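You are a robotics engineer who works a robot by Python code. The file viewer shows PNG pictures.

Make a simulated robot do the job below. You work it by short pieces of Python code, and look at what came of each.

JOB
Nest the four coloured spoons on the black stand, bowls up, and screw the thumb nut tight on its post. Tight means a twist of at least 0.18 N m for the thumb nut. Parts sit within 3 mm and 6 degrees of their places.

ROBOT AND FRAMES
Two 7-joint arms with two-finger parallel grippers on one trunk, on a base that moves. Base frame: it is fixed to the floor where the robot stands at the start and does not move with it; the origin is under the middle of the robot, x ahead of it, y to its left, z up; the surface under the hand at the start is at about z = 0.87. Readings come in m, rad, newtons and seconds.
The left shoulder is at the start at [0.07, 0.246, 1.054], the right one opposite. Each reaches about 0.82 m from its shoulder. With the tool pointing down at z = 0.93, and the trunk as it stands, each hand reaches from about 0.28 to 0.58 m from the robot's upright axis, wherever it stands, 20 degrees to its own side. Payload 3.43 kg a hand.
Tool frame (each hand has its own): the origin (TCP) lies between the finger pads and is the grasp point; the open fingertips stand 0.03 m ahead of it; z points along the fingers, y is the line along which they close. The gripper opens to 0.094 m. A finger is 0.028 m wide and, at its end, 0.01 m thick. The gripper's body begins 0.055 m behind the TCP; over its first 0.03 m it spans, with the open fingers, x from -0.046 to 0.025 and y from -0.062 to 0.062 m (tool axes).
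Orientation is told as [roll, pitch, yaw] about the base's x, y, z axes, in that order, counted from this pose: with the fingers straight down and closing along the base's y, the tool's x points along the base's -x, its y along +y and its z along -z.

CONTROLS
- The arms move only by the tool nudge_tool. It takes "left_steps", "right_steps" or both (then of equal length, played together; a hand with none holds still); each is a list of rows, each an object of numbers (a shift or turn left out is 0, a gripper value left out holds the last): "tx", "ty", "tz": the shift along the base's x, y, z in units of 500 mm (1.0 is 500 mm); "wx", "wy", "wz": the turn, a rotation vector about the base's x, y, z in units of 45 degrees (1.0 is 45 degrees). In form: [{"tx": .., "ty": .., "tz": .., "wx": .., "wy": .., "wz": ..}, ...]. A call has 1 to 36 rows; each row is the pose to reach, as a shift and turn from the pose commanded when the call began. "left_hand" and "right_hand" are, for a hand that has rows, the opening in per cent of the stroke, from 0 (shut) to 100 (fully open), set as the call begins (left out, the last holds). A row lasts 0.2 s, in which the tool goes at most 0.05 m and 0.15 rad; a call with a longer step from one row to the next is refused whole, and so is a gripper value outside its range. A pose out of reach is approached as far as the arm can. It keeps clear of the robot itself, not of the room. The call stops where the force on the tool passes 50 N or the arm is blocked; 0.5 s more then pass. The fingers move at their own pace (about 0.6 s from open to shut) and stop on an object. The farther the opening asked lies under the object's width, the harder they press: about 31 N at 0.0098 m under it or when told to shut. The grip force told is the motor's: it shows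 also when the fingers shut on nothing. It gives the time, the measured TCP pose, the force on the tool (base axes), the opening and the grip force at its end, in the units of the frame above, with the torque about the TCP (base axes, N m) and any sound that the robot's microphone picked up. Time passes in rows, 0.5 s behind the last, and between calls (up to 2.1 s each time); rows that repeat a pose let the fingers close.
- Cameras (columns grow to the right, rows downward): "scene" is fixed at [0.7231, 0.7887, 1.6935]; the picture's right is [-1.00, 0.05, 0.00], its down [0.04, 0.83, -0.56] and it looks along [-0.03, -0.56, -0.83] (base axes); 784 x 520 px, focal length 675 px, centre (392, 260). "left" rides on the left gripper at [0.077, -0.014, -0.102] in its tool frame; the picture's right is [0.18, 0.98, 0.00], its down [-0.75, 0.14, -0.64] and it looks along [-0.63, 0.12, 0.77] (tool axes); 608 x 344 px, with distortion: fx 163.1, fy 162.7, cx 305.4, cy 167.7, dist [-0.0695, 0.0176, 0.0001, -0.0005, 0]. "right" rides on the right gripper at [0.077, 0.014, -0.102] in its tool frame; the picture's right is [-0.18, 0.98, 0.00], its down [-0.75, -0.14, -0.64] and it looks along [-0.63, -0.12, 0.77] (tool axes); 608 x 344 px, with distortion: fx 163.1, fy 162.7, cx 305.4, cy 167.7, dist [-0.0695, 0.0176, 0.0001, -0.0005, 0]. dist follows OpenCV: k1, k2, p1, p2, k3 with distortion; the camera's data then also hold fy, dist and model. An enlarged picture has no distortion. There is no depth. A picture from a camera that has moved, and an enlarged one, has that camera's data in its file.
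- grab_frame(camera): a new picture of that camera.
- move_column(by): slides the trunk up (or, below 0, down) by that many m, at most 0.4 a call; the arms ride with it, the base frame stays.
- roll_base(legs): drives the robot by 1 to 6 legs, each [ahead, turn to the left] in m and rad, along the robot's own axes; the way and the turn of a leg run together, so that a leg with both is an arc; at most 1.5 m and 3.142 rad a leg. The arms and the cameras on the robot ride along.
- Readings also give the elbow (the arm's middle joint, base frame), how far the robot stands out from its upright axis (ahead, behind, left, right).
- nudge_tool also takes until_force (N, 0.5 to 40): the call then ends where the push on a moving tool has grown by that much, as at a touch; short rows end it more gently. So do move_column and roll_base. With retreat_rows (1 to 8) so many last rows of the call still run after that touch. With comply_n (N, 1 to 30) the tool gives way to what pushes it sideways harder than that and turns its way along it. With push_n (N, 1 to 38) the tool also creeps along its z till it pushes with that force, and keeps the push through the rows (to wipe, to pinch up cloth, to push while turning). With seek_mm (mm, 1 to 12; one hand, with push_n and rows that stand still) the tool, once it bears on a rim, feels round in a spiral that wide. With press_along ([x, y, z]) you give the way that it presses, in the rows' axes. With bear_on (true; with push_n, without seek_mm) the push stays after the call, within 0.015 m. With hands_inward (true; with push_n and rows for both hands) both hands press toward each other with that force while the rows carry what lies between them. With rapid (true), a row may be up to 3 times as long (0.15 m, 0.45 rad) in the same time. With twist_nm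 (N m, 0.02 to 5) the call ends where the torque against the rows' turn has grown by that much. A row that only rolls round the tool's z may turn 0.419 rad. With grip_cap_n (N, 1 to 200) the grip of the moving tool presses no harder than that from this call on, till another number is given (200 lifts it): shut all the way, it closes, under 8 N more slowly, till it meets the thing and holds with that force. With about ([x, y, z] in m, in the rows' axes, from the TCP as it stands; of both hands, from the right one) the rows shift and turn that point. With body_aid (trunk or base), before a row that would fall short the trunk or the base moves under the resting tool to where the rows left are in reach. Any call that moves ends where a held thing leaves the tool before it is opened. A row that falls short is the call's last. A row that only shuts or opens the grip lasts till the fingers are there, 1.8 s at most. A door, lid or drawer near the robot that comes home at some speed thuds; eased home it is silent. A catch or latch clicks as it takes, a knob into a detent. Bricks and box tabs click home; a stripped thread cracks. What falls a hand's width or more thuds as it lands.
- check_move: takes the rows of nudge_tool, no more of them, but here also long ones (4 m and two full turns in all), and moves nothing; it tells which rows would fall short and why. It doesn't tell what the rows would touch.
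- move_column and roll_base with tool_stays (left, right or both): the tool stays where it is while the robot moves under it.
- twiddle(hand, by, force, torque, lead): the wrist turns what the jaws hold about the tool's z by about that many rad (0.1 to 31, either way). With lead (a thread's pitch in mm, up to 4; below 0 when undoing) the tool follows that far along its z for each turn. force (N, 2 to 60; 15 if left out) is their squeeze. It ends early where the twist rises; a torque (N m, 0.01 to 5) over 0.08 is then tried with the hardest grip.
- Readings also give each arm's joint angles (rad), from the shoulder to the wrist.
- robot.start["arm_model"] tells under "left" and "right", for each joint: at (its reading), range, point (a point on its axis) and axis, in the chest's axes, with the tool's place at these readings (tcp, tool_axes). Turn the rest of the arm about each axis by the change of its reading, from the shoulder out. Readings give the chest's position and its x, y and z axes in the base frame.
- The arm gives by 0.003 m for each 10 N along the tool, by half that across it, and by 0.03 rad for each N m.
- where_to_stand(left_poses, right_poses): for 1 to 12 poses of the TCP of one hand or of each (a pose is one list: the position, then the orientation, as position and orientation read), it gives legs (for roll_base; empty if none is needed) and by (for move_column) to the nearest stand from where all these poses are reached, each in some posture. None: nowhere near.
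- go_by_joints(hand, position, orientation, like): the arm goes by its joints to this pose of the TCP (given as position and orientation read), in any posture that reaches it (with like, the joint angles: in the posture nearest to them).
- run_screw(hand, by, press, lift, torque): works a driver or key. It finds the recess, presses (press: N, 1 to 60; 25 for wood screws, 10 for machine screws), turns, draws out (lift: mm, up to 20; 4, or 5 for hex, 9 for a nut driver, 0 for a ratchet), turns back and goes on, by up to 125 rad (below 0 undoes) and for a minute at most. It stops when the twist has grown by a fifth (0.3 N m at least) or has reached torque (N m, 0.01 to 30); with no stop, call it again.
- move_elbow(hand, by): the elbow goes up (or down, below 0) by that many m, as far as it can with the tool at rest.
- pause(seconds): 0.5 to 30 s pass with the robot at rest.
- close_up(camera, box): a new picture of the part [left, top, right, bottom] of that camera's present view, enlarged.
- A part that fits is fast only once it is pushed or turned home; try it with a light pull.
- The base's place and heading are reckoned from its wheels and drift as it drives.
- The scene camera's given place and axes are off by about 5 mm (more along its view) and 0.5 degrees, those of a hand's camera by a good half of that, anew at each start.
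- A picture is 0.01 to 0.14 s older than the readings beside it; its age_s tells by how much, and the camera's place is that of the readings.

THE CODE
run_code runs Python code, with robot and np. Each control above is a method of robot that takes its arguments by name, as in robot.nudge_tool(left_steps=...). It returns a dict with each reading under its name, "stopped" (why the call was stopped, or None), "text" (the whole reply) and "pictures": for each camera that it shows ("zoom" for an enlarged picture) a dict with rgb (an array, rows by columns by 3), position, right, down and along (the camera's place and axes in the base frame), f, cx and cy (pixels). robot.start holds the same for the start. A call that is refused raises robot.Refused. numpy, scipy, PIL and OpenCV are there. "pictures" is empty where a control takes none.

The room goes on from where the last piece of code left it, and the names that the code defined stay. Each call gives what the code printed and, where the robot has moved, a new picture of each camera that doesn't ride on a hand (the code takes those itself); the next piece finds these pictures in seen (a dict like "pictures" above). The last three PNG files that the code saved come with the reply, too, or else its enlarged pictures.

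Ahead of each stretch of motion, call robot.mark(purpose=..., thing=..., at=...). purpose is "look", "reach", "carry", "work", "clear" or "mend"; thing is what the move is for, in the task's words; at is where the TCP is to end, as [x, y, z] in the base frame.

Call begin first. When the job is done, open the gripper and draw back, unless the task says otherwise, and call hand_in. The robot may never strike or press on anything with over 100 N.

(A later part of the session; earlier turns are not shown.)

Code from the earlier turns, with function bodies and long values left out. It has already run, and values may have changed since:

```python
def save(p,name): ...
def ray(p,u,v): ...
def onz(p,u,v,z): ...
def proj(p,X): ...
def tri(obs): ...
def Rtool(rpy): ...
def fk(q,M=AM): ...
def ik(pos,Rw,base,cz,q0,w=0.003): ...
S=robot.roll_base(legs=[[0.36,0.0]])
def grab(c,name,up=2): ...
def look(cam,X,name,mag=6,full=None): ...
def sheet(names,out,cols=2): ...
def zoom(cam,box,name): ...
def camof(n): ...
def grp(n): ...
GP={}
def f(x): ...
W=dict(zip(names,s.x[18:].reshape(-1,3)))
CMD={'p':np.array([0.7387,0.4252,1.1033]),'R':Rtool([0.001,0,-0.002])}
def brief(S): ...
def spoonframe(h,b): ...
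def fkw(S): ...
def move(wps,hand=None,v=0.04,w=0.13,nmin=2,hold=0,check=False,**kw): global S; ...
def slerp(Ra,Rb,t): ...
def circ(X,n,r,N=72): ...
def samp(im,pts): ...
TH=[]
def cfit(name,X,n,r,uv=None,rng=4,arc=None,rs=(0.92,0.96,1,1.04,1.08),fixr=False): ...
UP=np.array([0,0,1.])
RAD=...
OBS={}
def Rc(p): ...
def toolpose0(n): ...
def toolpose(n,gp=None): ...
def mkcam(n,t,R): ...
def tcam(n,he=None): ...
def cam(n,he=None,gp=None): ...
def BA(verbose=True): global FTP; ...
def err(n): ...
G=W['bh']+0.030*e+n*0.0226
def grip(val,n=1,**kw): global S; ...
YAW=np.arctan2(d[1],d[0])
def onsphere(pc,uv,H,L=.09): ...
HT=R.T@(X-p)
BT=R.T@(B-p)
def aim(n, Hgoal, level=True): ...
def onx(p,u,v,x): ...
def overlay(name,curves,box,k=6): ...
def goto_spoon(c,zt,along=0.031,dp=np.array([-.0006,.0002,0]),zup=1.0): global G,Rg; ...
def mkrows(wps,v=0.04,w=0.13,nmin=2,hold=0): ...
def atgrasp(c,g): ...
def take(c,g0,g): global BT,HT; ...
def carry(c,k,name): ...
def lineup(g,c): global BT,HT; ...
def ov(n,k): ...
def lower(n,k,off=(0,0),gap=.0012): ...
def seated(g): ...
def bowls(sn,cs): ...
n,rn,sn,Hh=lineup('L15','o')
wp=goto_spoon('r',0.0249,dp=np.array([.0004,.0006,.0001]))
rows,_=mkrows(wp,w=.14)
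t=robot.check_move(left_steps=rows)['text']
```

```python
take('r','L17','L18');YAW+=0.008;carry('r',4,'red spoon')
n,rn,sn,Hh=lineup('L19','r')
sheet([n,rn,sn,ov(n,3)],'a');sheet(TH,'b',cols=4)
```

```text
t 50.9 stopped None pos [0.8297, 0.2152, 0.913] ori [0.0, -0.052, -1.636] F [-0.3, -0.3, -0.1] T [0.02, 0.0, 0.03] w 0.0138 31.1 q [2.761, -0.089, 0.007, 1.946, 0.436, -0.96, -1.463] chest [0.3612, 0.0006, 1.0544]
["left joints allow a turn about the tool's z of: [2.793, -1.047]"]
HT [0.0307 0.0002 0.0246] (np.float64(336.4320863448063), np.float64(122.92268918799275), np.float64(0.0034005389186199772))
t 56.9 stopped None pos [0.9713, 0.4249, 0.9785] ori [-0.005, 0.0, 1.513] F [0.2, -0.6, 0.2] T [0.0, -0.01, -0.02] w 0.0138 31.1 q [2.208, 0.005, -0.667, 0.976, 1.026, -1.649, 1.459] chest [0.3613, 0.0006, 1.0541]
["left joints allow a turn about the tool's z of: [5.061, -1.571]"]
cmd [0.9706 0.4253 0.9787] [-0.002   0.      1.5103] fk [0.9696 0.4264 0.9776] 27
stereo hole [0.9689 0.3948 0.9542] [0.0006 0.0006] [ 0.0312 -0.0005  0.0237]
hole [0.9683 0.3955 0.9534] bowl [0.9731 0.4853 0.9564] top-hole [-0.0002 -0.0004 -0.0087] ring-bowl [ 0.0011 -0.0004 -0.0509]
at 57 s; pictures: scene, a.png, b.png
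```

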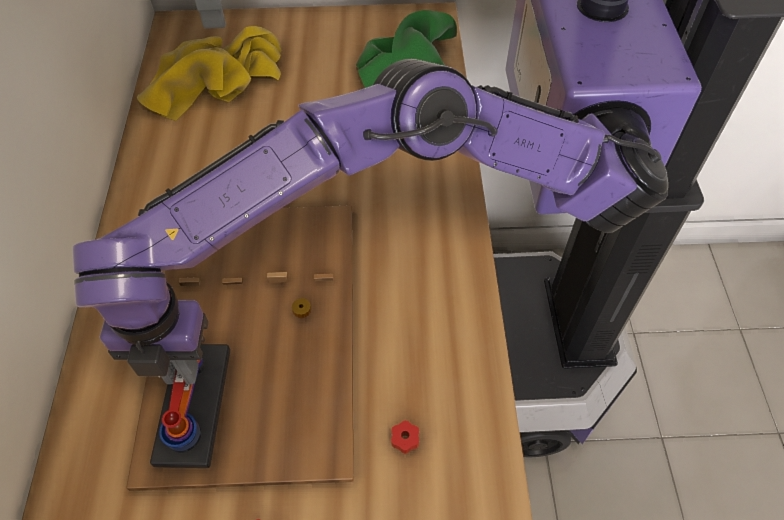

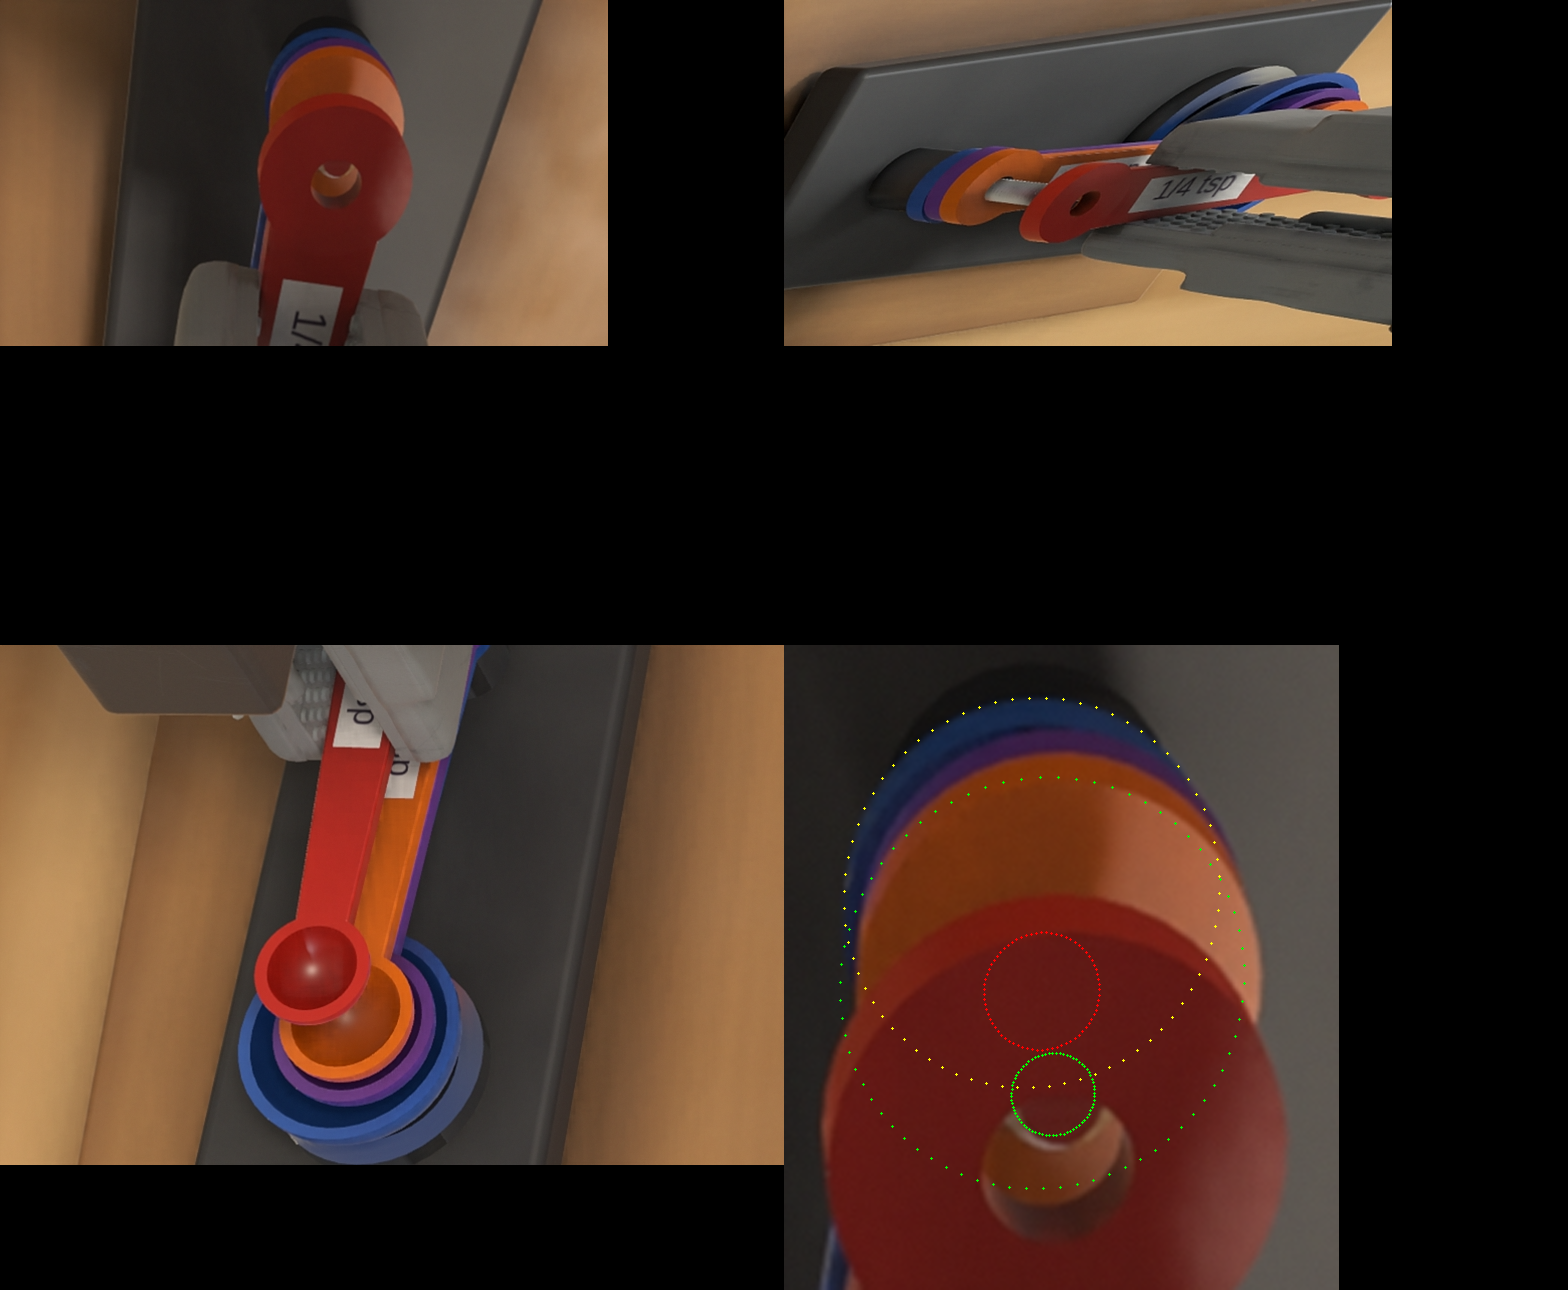

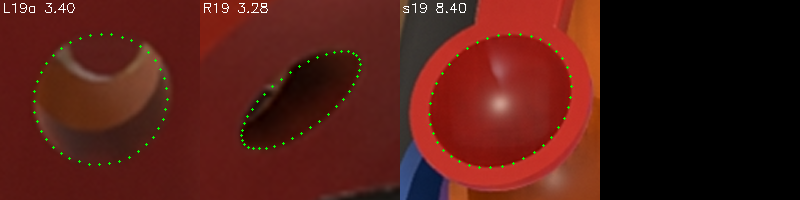

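```python
TH.clear()
t_=proj(cam('L19a'),W['top'])[0]+[2.3,2.5];GP['L19']=np.r_[W['top']-onz(cam('L19a'),*t_,W['top'][2]),0,0,0];print(GP['L19'])
p,R=toolpose('L19a');Hh=p+R@HT;b=cfit('s19',p+R@BT,UP,RAD['rb'],rng=6,fixr=True);B=onz(cam('s19'),*b[:2],Hh[2]+.0014);BT=R.T@(B-p);print(Hh,B)
lower('L19a',4,(.0004,0),gap=.0007);seated('L20')
```

```text
[ 0.0004 -0.0003  0.      0.      0.      0.    ]
[0.9687 0.3952 0.9534] [0.9736 0.4846 0.9548]
t 58.3 stopped None pos [0.9707, 0.4265, 0.9621] ori [-0.002, 0.012, 1.504] F [-0.1, 0.3, -0.2] T [0.03, 0.0, -0.01] w 0.0138 31.2 q [2.19, 0.007, -0.658, 0.995, 1.023, -1.609, 1.424] chest [0.3612, 0.0006, 1.0541]
["left joints allow a turn about the tool's z of: [5.061, -1.571]"]
cmd [0.9704 0.4257 0.9609] [-0.0021  0.0109  1.4966] fk [0.97   0.4257 0.9609] 5
hole-collar [0.0003 0.0001 0.0219] bowl-ring [-0.0002 -0.0003  0.0321]
at 58 s; pictures: scene, a.png
```

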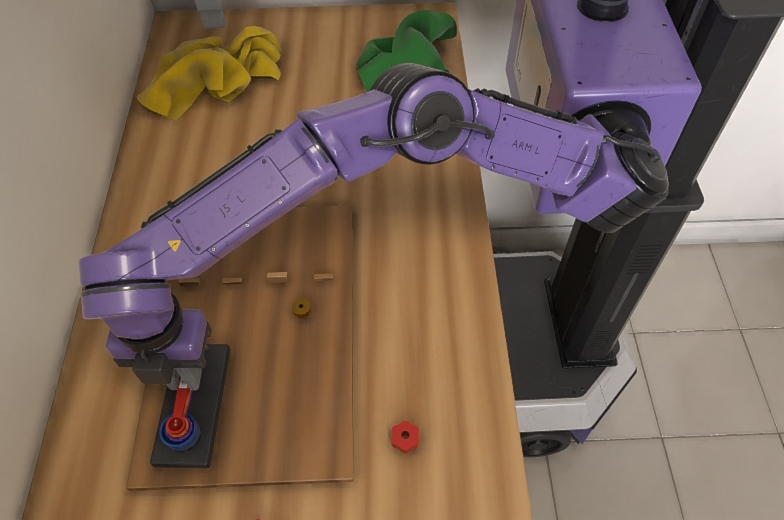

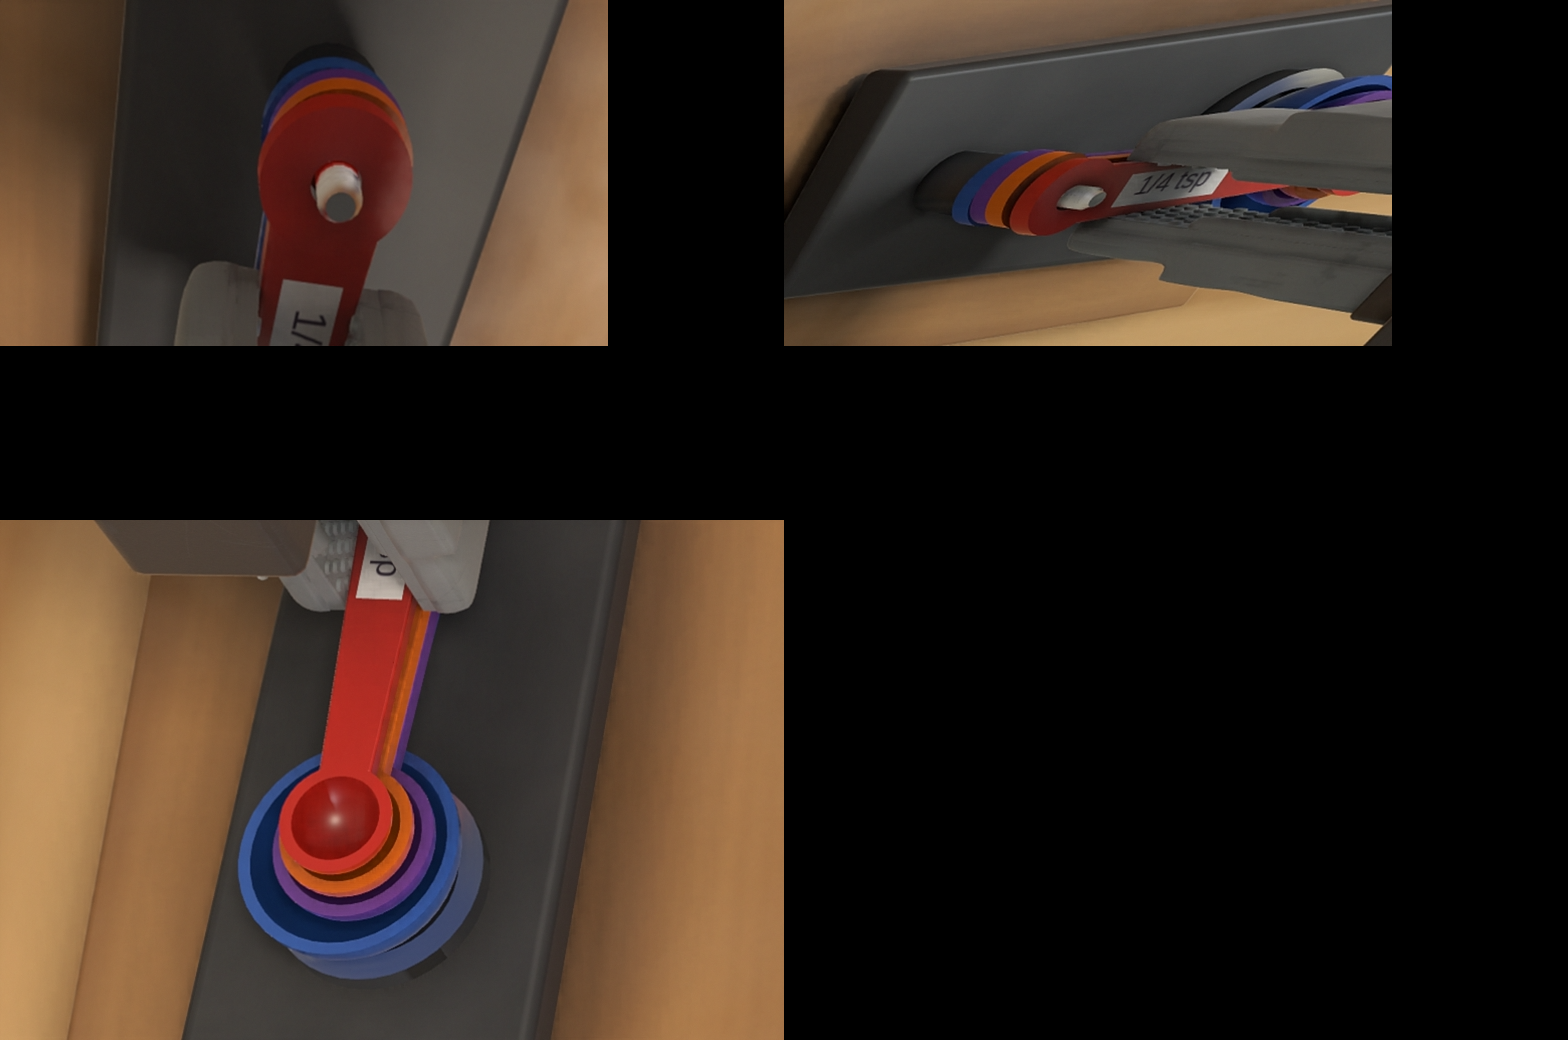

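```python
Rn=Rtool([0,0,1.5]);G=W['nut']+[0,0,.019]-np.array([0,.0005,0])
p0=CMD['p'].copy()
wp=[(p0+[0,0,.015],CMD['R']),(p0+[-.012,-.006,.032],Rn),((p0+G)/2+[0,0,.05],Rn),(G+[.003,.002,.04],Rn),(G+[0,0,.015],Rn),(G,Rn)]
rows,_=mkrows(wp);t=robot.check_move(left_steps=rows)['text'];print(t);assert 'every row' in t
robot.mark(purpose='clear',thing='red spoon',at=(p0+[0,0,.03]).tolist())
grip(28)
robot.mark(purpose='reach',thing='thumb nut',at=G.tolist())
move(wp,hand=42)
TH.clear();look('left',W['nut'],'L21a');OBS['nut','L21a']=cfit('L21a',W['nut'],UP,.00325,rng=10);print(OBS['nut','L21a'],proj(cam('L21a'),W['nut']))
BA(False);p,R=toolpose('L21a');print('nut in tool',R.T@(W['nut']-p))
zoom('scene',[130,335,290,460],'s21');zoom('scene',[120,385,250,471],'s21b');zoom('scene',[240,255,370,341],'s21c');zoom('right',[505,20,607,78],'R21');bowls('s21b','bpor')
sheet(['L21a','R21','s21','s21c'],'a');sheet(TH,'b',cols=5)
```

```text
every row is in reach
t 58.9 stopped None pos [0.9699, 0.4265, 0.9592] ori [-0.001, 0.011, 1.496] F [0.3, -0.7, 0.3] T [0.0, 0.0, 0.03] w 0.0266 0.0 q [2.189, 0.009, -0.656, 0.993, 1.021, -1.607, 1.414] chest [0.3613, 0.0006, 1.0541]
["left joints allow a turn about the tool's z of: [5.061, -1.571]"]
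t 61.6 stopped None pos [0.8378, 0.3082, 0.9161] ori [0.0, -0.001, 1.501] F [-0.2, -0.3, 0.1] T [0.0, -0.02, 0.0] w 0.0396 0.0 q [2.677, -0.192, -0.302, 1.892, 0.672, -1.035, 1.328] chest [0.3612, 0.0006, 1.0547]
["left joints allow a turn about the tool's z of: [5.76, -0.524]"]
cmd [0.8378 0.3081 0.9157] [0.  0.  1.5] fk [0.8376 0.3079 0.9147] 11
(np.float64(310.23662476794425), np.float64(176.46021859858624), np.float64(0.003249989532637887)) [[308.9892 178.0367]]
cost 18.868577869294526 203 he [ 0.0033 -0.0034 -0.0044  0.0001  0.0054 -0.0026] sd [0.0003 0.0003 0.0012 0.0016 0.0013 0.0016] ft [0.0135 0.0008 0.0296]
[]
nut in tool [-0.0006  0.0003  0.0186]
s21b b [ 1.9507 -0.6105]
s21b p [-1.5634 -0.2007]
s21b o [-1.6093 -0.2393]
s21b r [-0.3325 -0.2056]
at 62 s; pictures: scene, a.png, b.png
```

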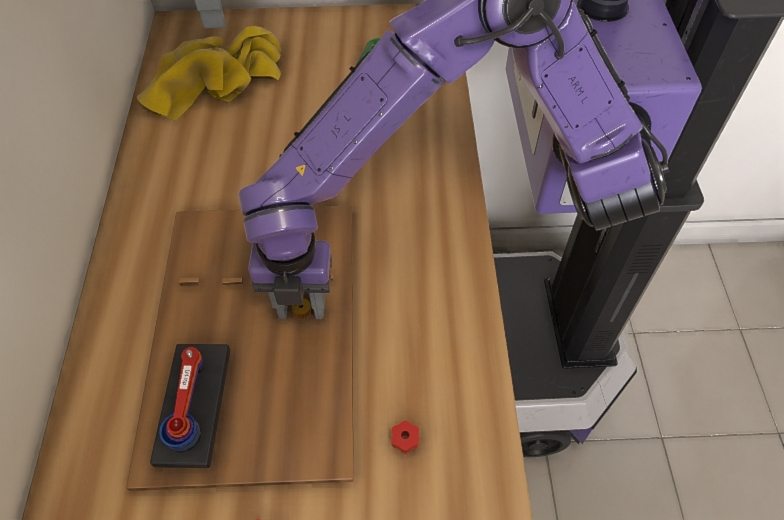

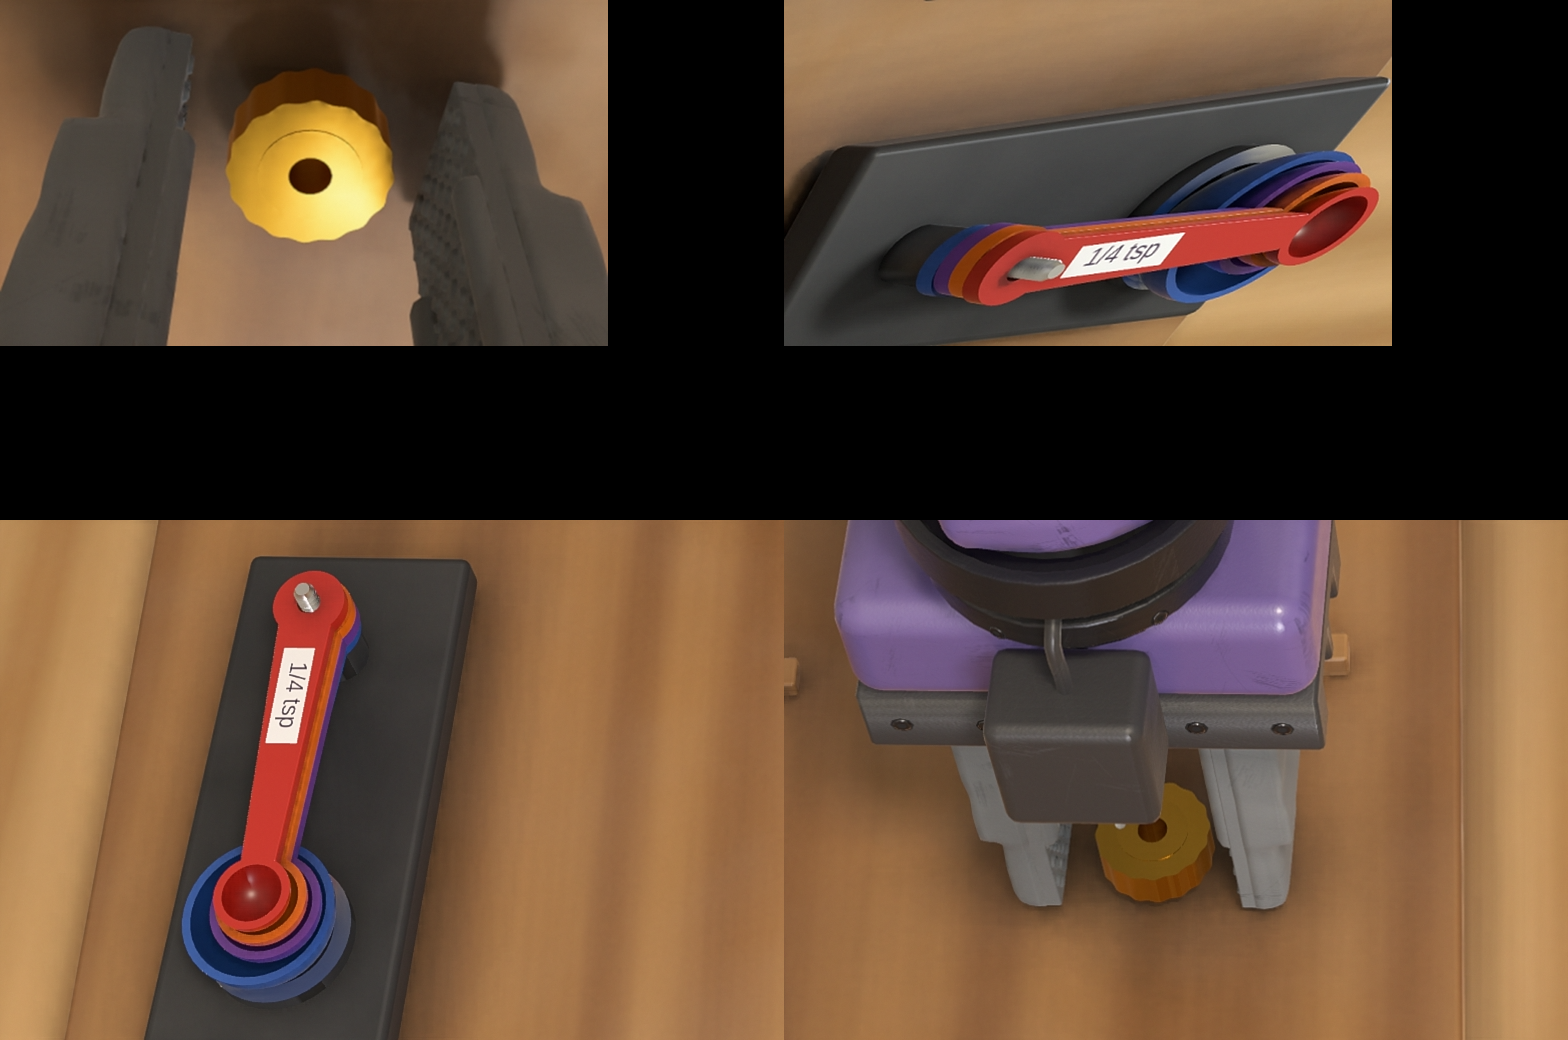

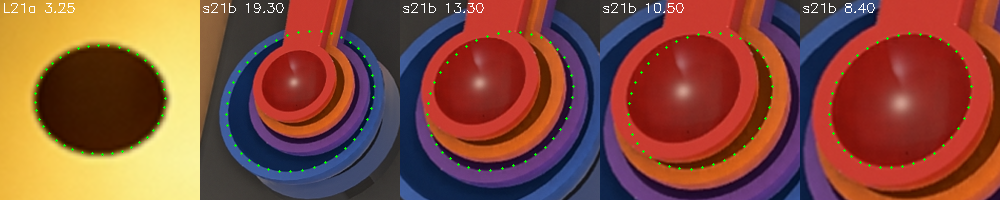

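```python
NT=R.T@(W['nut']-p)
move([(CMD['p']+R@(NT*[1,1,0]),CMD['R'])],hand=0,nmin=1,hold=1)
def nutpose(n):
    global NT
    p,R=toolpose(n);h=cfit(n,p+R@NT,UP,.00325,rng=10);o,d=ray(tcam(n),*h[:2]);NT=o+d*(NT[2]-o[2])/d[2];print('nut in tool',NT,h)
TH.clear();NB=[258,118,358,175];zoom('left',NB,'L22a');nutpose('L22a')
assert .02<S['left_width']<.028 and np.abs(NT[:2]).max()<.0012
hov=W['top']+[0,0,.0155+.004]-Rn@NT-np.array([-.0002,.0006,-.0003])
robot.mark(purpose='carry',thing='thumb nut',at=(hov-[0,0,.005]).tolist())
p0=CMD['p'].copy()
move([(p0+[0,0,.02],Rn),(p0+[.02,.012,.06],Rn),(hov+[-.03,-.02,.018],Rn),(hov+[0,0,.006],Rn),(hov,Rn)])
zoom('left',[258,105,358,162],'L23a');nutpose('L23a');zoom('right',[505,35,607,92],'R23');zoom('scene',[125,310,255,396],'s23')
p,R=toolpose('L23a');print('top-nut',W['top']-(p+R@NT))
o_=overlay('L23a',[(circ(W['top'],UP,.002),(0,255,0)),(circ(W['collar']+[0,0,.02],UP,.0105),(0,255,0)),(circ(W['collar'],UP,.0105),(255,255,0)),(circ(W['collar']+[0,0,.02],UP,.003),(255,0,0))],(200,100,420,340),3)
sheet(['L23a','R23','s23',o_],'a')
```

```text
t 62.3 stopped None pos [0.8387, 0.3098, 0.9153] ori [0.0, -0.001, 1.501] F [-0.4, 0.0, -0.3] T [0.03, -0.01, 0.01] w 0.0242 30.6 q [2.676, -0.19, -0.304, 1.892, 0.67, -1.033, 1.326] chest [0.3612, 0.0006, 1.0547]
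["left joints allow a turn about the tool's z of: [5.76, -0.524]"]
cmd [0.8376 0.3088 0.9157] [0.  0.  1.5] fk [0.8376 0.3092 0.9144] 2
nut in tool [-0.001   0.      0.0186] (np.float64(297.0209011750814), np.float64(193.09098221020608), np.float64(0.003264029243568639))
t 64.8 stopped None pos [0.9678, 0.3936, 0.9819] ori [0.0, 0.002, 1.504] F [-0.6, 0.5, 0.2] T [0.01, 0.03, 0.01] w 0.0242 30.6 q [2.33, 0.073, -0.384, 1.052, 0.696, -1.559, 1.581] chest [0.3613, 0.0007, 1.0547]
["left joints allow a turn about the tool's z of: [5.236, -1.571]"]
cmd [0.9683 0.3935 0.9831] [0.  0.  1.5] fk [0.9682 0.3935 0.9821] 10
nut in tool [-0.001   0.0001  0.0186] (np.float64(296.9343848128811), np.float64(271.9572176789019), np.float64(0.003296491321422566))
top-nut [-0.0002  0.001  -0.0189]
at 65 s; pictures: scene, a.png
```

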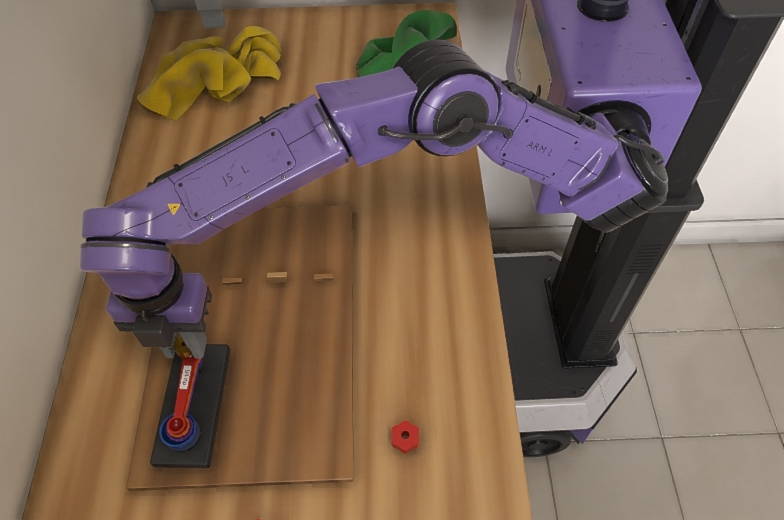

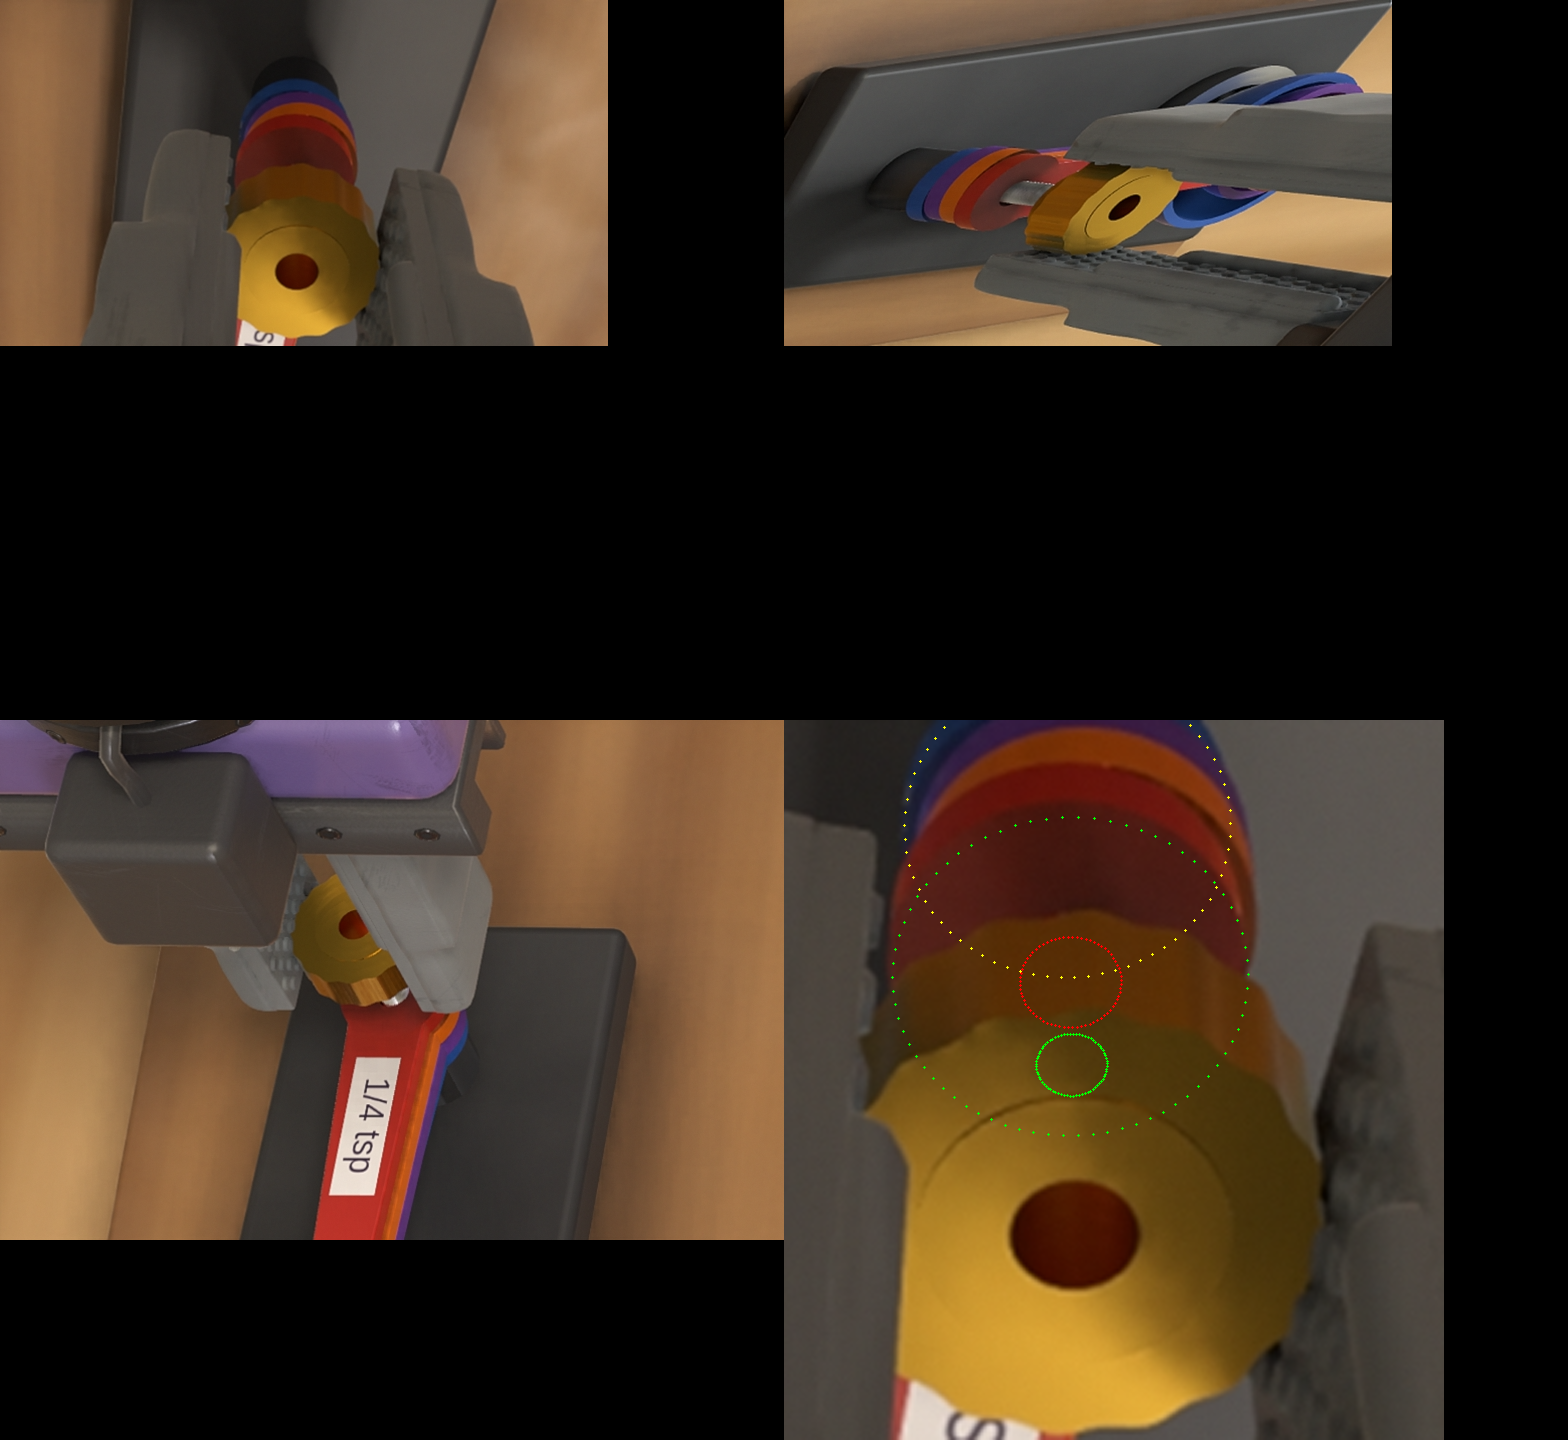

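```python
TH.clear()
cb=W['collar']-[0,0,.017]
a=cfit('s_post',cb,UP,.009,rng=12,fixr=True,arc=lambda P,a:(a>-10)&(a<140))
o,d=ray(cam('s_post'),*a[:2]);t=((W['collar']-o)[:2]@d[:2])/(d[:2]@d[:2]);cb=np.r_[W['collar'][:2],(o+t*d)[2]];print(cb,o+t*d)
for n in ['L7a','L20a','L23a']:
    a=cfit(n,cb,UP,.009,rng=6,fixr=True,arc=lambda P,a:(a<-25)&(a>-155));print(n,(onz(cam(n),*a[:2],cb[2])-cb)*1e3)
a=cfit('L20a',W['top'],UP,.002,rng=6,fixr=True);print('L20 top',(onz(cam('L20a'),*a[:2],W['top'][2])-W['top'])*1e3)
N=p+R@NT
hr=cfit('R23',N,UP,.00325,rng=6,fixr=True);hs=cfit('s23',N,UP,.00325,rng=6,fixr=True,arc=lambda P,a:(a>70)|(a<-110))
X,res=tri([(cam('R23'),*hr[:2]),(cam('s23'),*hs[:2])]);print('fixed cams: top-nut',W['top']-X,res,'scene only',W['top']-onz(cam('s23'),*hs[:2],N[2]))
sheet(TH,'b',cols=4)
```

```text
[0.9681 0.3951 0.8993] [0.968  0.3951 0.8993]
L7a [-0.2563  0.5702  0.    ]
L20a [-0.0983  0.0729  0.    ]
L23a [-0.1486 -0.7219  0.    ]
L20 top [-0.1156  0.0579  0.    ]
fixed cams: top-nut [-0.0009  0.0009 -0.0191] [0.0001 0.0001] scene only [-0.0008  0.001  -0.0189]
at 65 s; pictures: b.png
```

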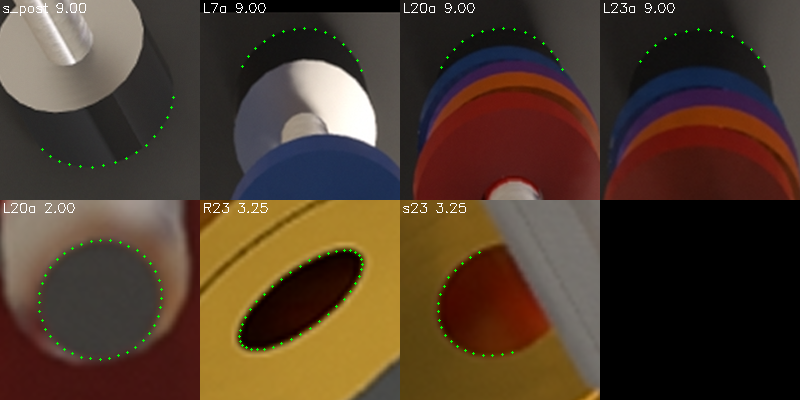

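```python
p0=CMD['p'].copy();Ra=CMD['R'].copy();tp=p0+[-.0005,.0007,-.002];CMDXY=tp[:2].copy()
move([(tp,Ra),(tp+[0,0,-.008],Ra)],v=0.0012,until_force=3)
def nutlook(g,show=True):
    global NW
    TH.clear();zoom('left',[258,105,358,162],g+'a');nutpose(g+'a');zoom('right',[505,35,607,92],'R'+g[1:]);zoom('scene',[125,310,255,396],'s'+g[1:])
    p,R=toolpose(g+'a');NW=p+R@NT;print('nut-top',NW-W['top'],'tcp-top',p-W['top'])
    if show:sheet([g+'a','R'+g[1:],'s'+g[1:]],'a')
nutlook('L24')
hr=cfit('R24',NW,UP,.00325,rng=6,fixr=True);hs=cfit('s24',NW,UP,.00325,rng=6,fixr=True,arc=lambda P,a:(a>70)|(a<-110))
X,res=tri([(cam('R24'),*hr[:2]),(cam('s24'),*hs[:2])]);print('fixed cams: nut-top',X-W['top'],res)
```

```text
t 67.4 stopped stopped in row 9 (left hand): the force on the tool changed by as much as was asked; the commanded pose now lies on the row's line, as far along as the tool got pos [0.9676, 0.3956, 0.9715] ori [0.003, 0.001, 1.503] F [-0.8, -1.2, -0.9] T [-0.02, 0.0, 0.0] w 0.0242 30.9 q [2.321, 0.073, -0.384, 1.068, 0.689, -1.531, 1.562] chest [0.3612, 0.0005, 1.0547]
["left joints allow a turn about the tool's z of: [5.236, -1.571]", "stopped in row 9 (left hand): the force on the tool changed by as much as was asked; the commanded pose now lies on the row's line, as far along as the tool got"]
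cmd [0.9676 0.3956 0.9715] [0.003 0.001 1.503] fk [0.9675 0.3943 0.9721] 9
nut in tool [-0.0009  0.0001  0.0186] (np.float64(297.0859265007075), np.float64(271.46533193071946), np.float64(0.003267741100438661))
nut-top [-0.0004  0.0001  0.0089] tcp-top [-0.0003 -0.0007  0.0275]
fixed cams: nut-top [ 0.0002 -0.0002  0.0092] [0.0002 0.0002]
at 67 s; pictures: scene, a.png
```

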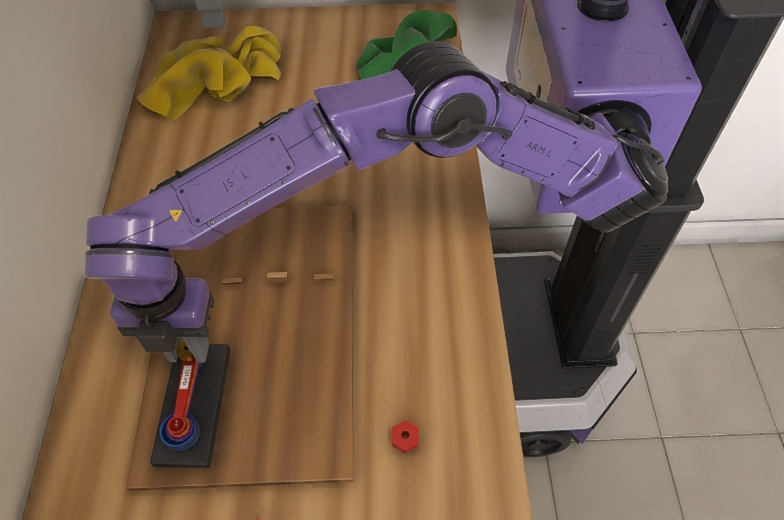

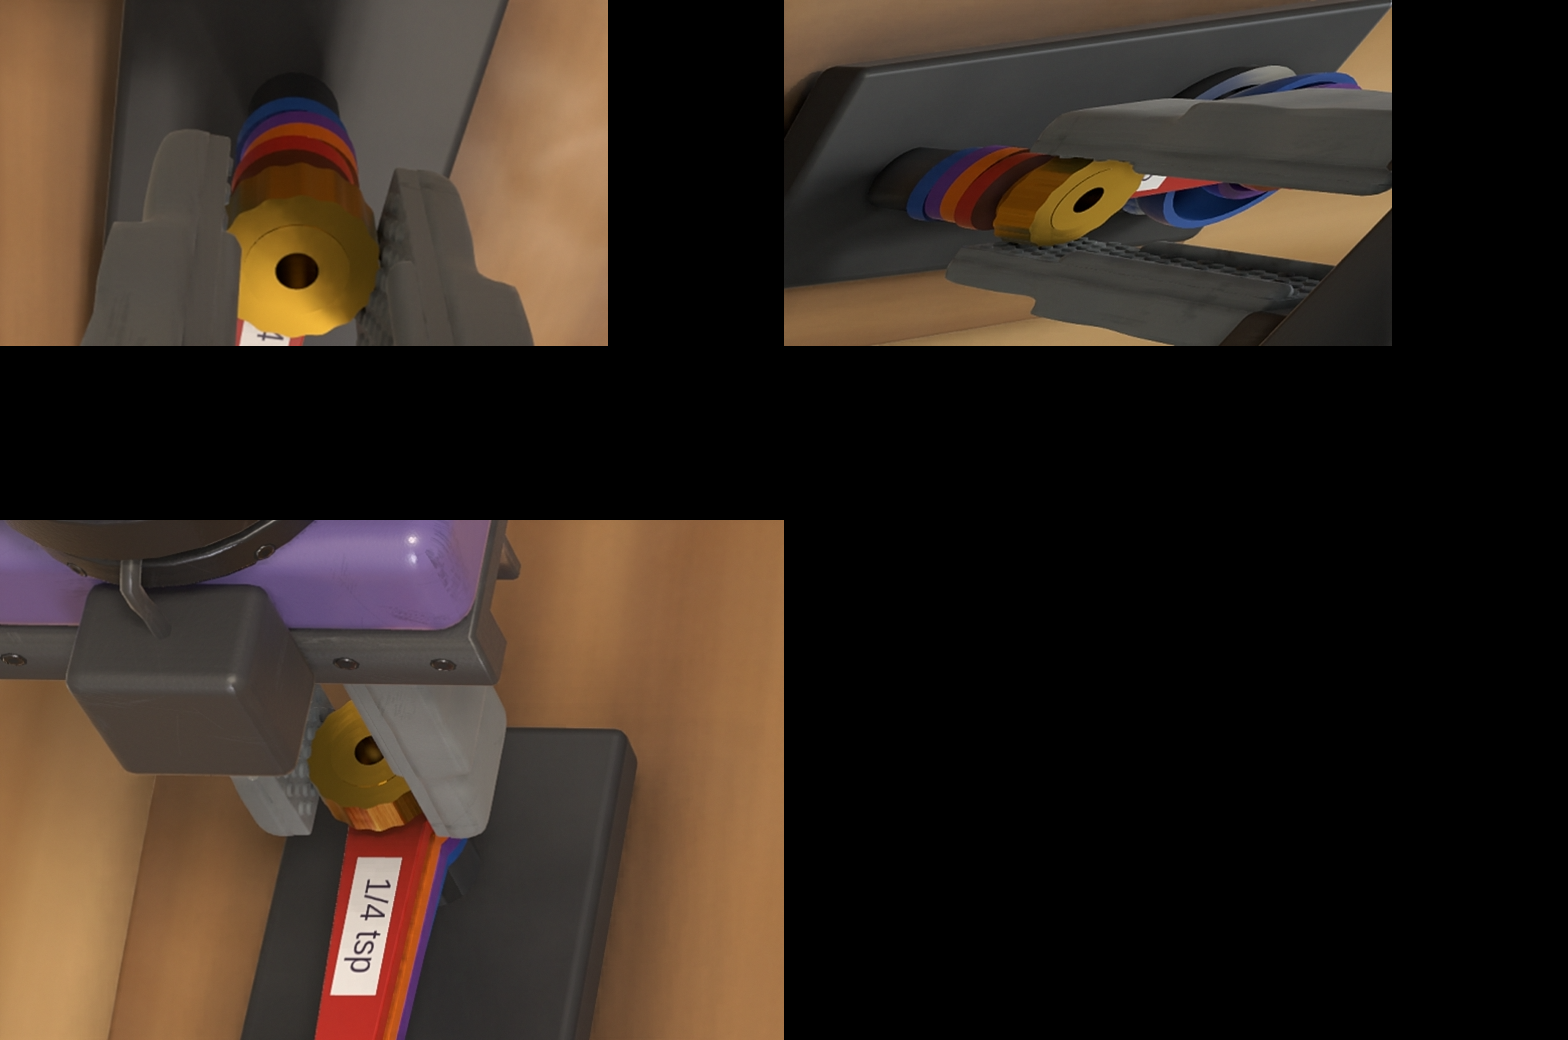

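```python
CMD['p']=np.r_[CMDXY,0.9725];CMD['R']=Ra.copy()
def turnrows(ang,step=0.3,shift=np.zeros(3)):
    n=int(np.ceil(abs(ang)/step))+1;sp=np.ones(n);sp[[0,-1]]=.5;t=np.cumsum(sp)/sp.sum()
    return [dict(wz=float(ang*k/(np.pi/4)),**({} if not np.any(shift) else dict(zip(('tx','ty','tz'),(shift*k/.5).tolist())))) for k in t]
rows=turnrows(-4.6);print(robot.check_move(left_steps=rows)['text'])
ab=(CMD['R']@NT)
robot.mark(purpose='work',thing='thumb nut',at=(CMD['p']-[0,0,.004]).tolist())
S=robot.nudge_tool(left_steps=rows,push_n=3,twist_nm=0.15,about=ab.tolist());brief(S)
nutlook('L25')
```

```text
every row is in reach
t 71.4 stopped None pos [0.9679, 0.3956, 0.9727] ori [0.001, -0.002, -3.099] F [-0.3, -0.7, 1.7] T [-0.03, 0.01, 0.01] w 0.0242 31.3 q [2.276, 0.618, 0.525, 1.065, -0.278, -1.7, -2.501] chest [0.361, 0.0004, 1.0547]
["left joints allow a turn about the tool's z of: [0.698, -6.109]"]
nut in tool [-0.0009  0.0001  0.0186] (np.float64(296.96715392121257), np.float64(271.64168571718574), np.float64(0.0032807981067018545))
nut-top [-0.0008  0.      0.0078] tcp-top [0.0001 0.0002 0.0264]
at 71 s; pictures: scene, a.png
```

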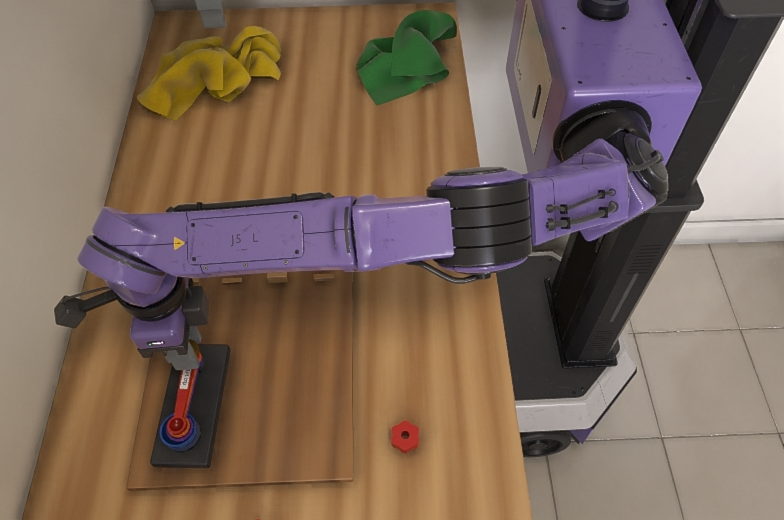

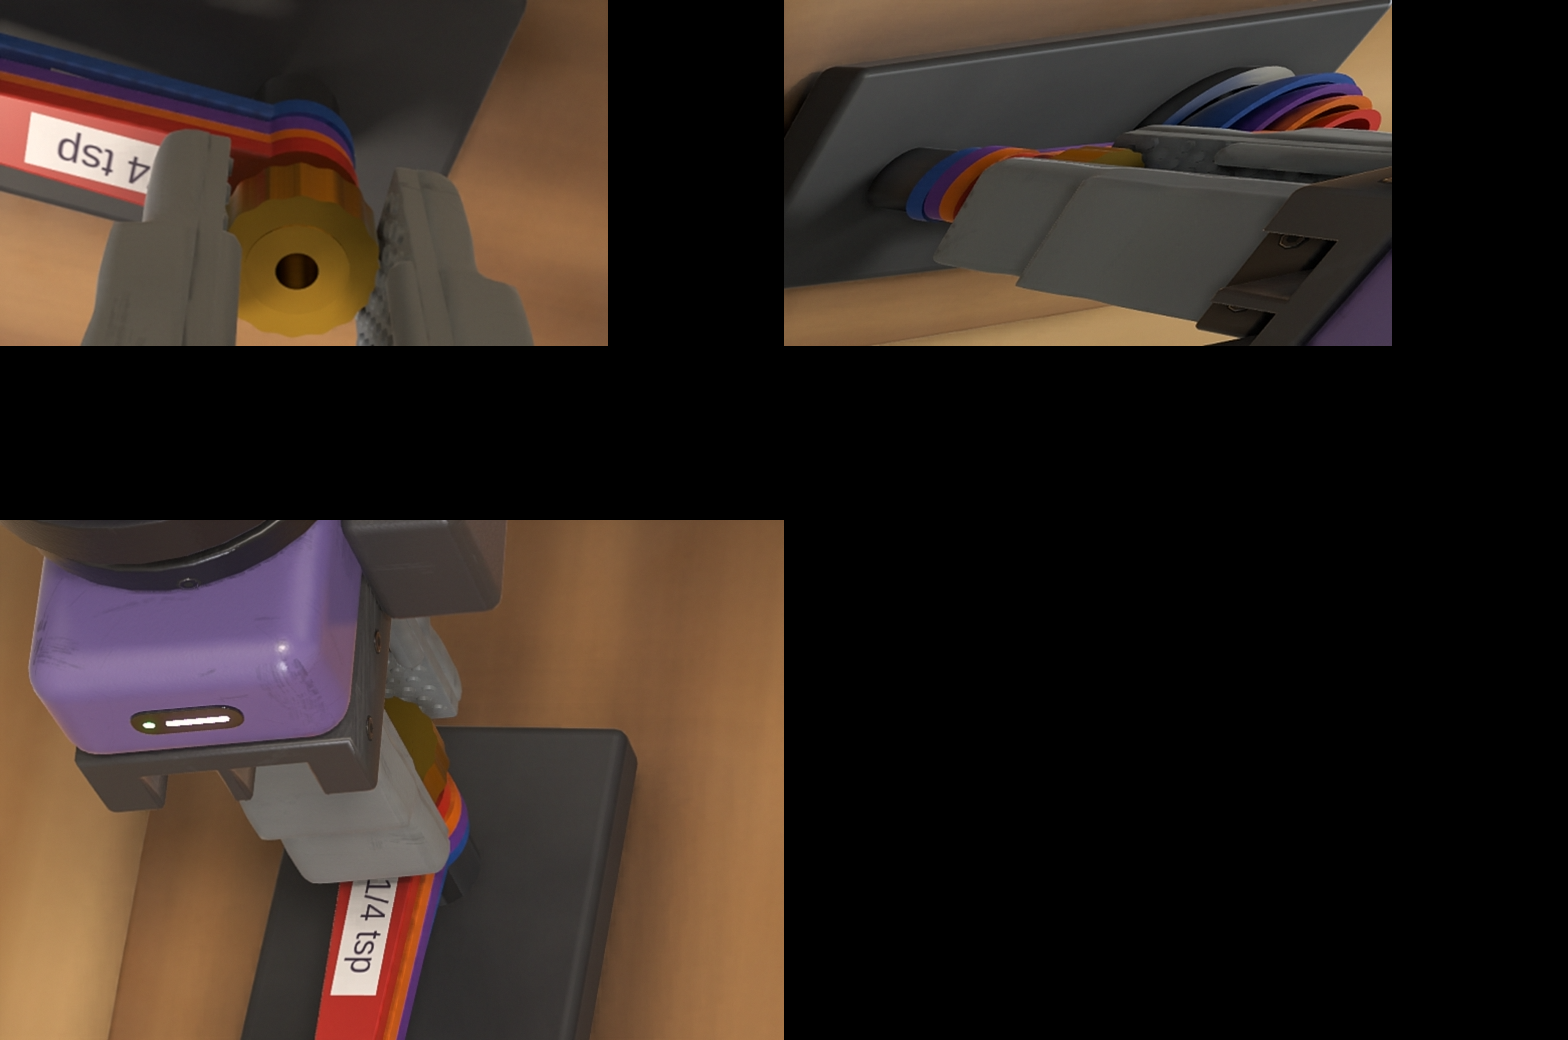

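```python
p,R=toolpose('L25a');sh=R@(NT*[1,1,0])+[0,0,.0005]
grip(35)
rows=turnrows(4.6,0.38)
for r_ in rows:r_.update(tx=sh[0]/.5,ty=sh[1]/.5,tz=sh[2]/.5)
rows[0]['wz']=0.14/(np.pi/4);rows[1]['wz']=0.5/(np.pi/4)
S=robot.nudge_tool(left_steps=rows);brief(S)
NT=np.array([0,0,.0186]);nutlook('L26')
def nutfixed(g):
    N=np.r_[W['top'][:2],NW[2]]
    hr=cfit('R'+g,N,UP,.00325,rng=8,fixr=True);o,d=ray(cam('R'+g),*hr[:2]);t=((W['top']-o)[:2]@d[:2])/(d[:2]@d[:2]);print(g,'right cam: nut-top',o+t*d-W['top'])
nutfixed('24');nutfixed('26');sheet(TH,'b',cols=4)
```

```text
t 72.0 stopped None pos [0.9684, 0.3961, 0.9713] ori [0.001, -0.002, -3.101] F [0.4, -0.7, 0.4] T [0.02, -0.01, -0.05] w 0.0336 0.0 q [2.276, 0.62, 0.525, 1.066, -0.279, -1.698, -2.503] chest [0.3612, 0.0007, 1.0547]
["left joints allow a turn about the tool's z of: [0.698, -6.109]"]
t 75.2 stopped None pos [0.9663, 0.3966, 0.9708] ori [0.001, 0.002, 1.508] F [-0.2, -0.1, 0.8] T [-0.01, 0.0, -0.01] w 0.0336 0.1 q [2.32, 0.072, -0.393, 1.073, 0.696, -1.527, 1.56] chest [0.3612, 0.0006, 1.0547]
["left joints allow a turn about the tool's z of: [5.236, -1.571]"]
nut in tool [-0.0001 -0.0007  0.0186] (np.float64(293.0956476889349), np.float64(266.0919875340021), np.float64(0.0032815375949119805))
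nut-top [-0.0008  0.0012  0.0076] tcp-top [-0.0014  0.0012  0.0262]
24 right cam: nut-top [ 0.0004 -0.0001  0.0092]
26 right cam: nut-top [ 0.0004 -0.0001  0.0085]
at 75 s; pictures: scene, a.png, b.png
```

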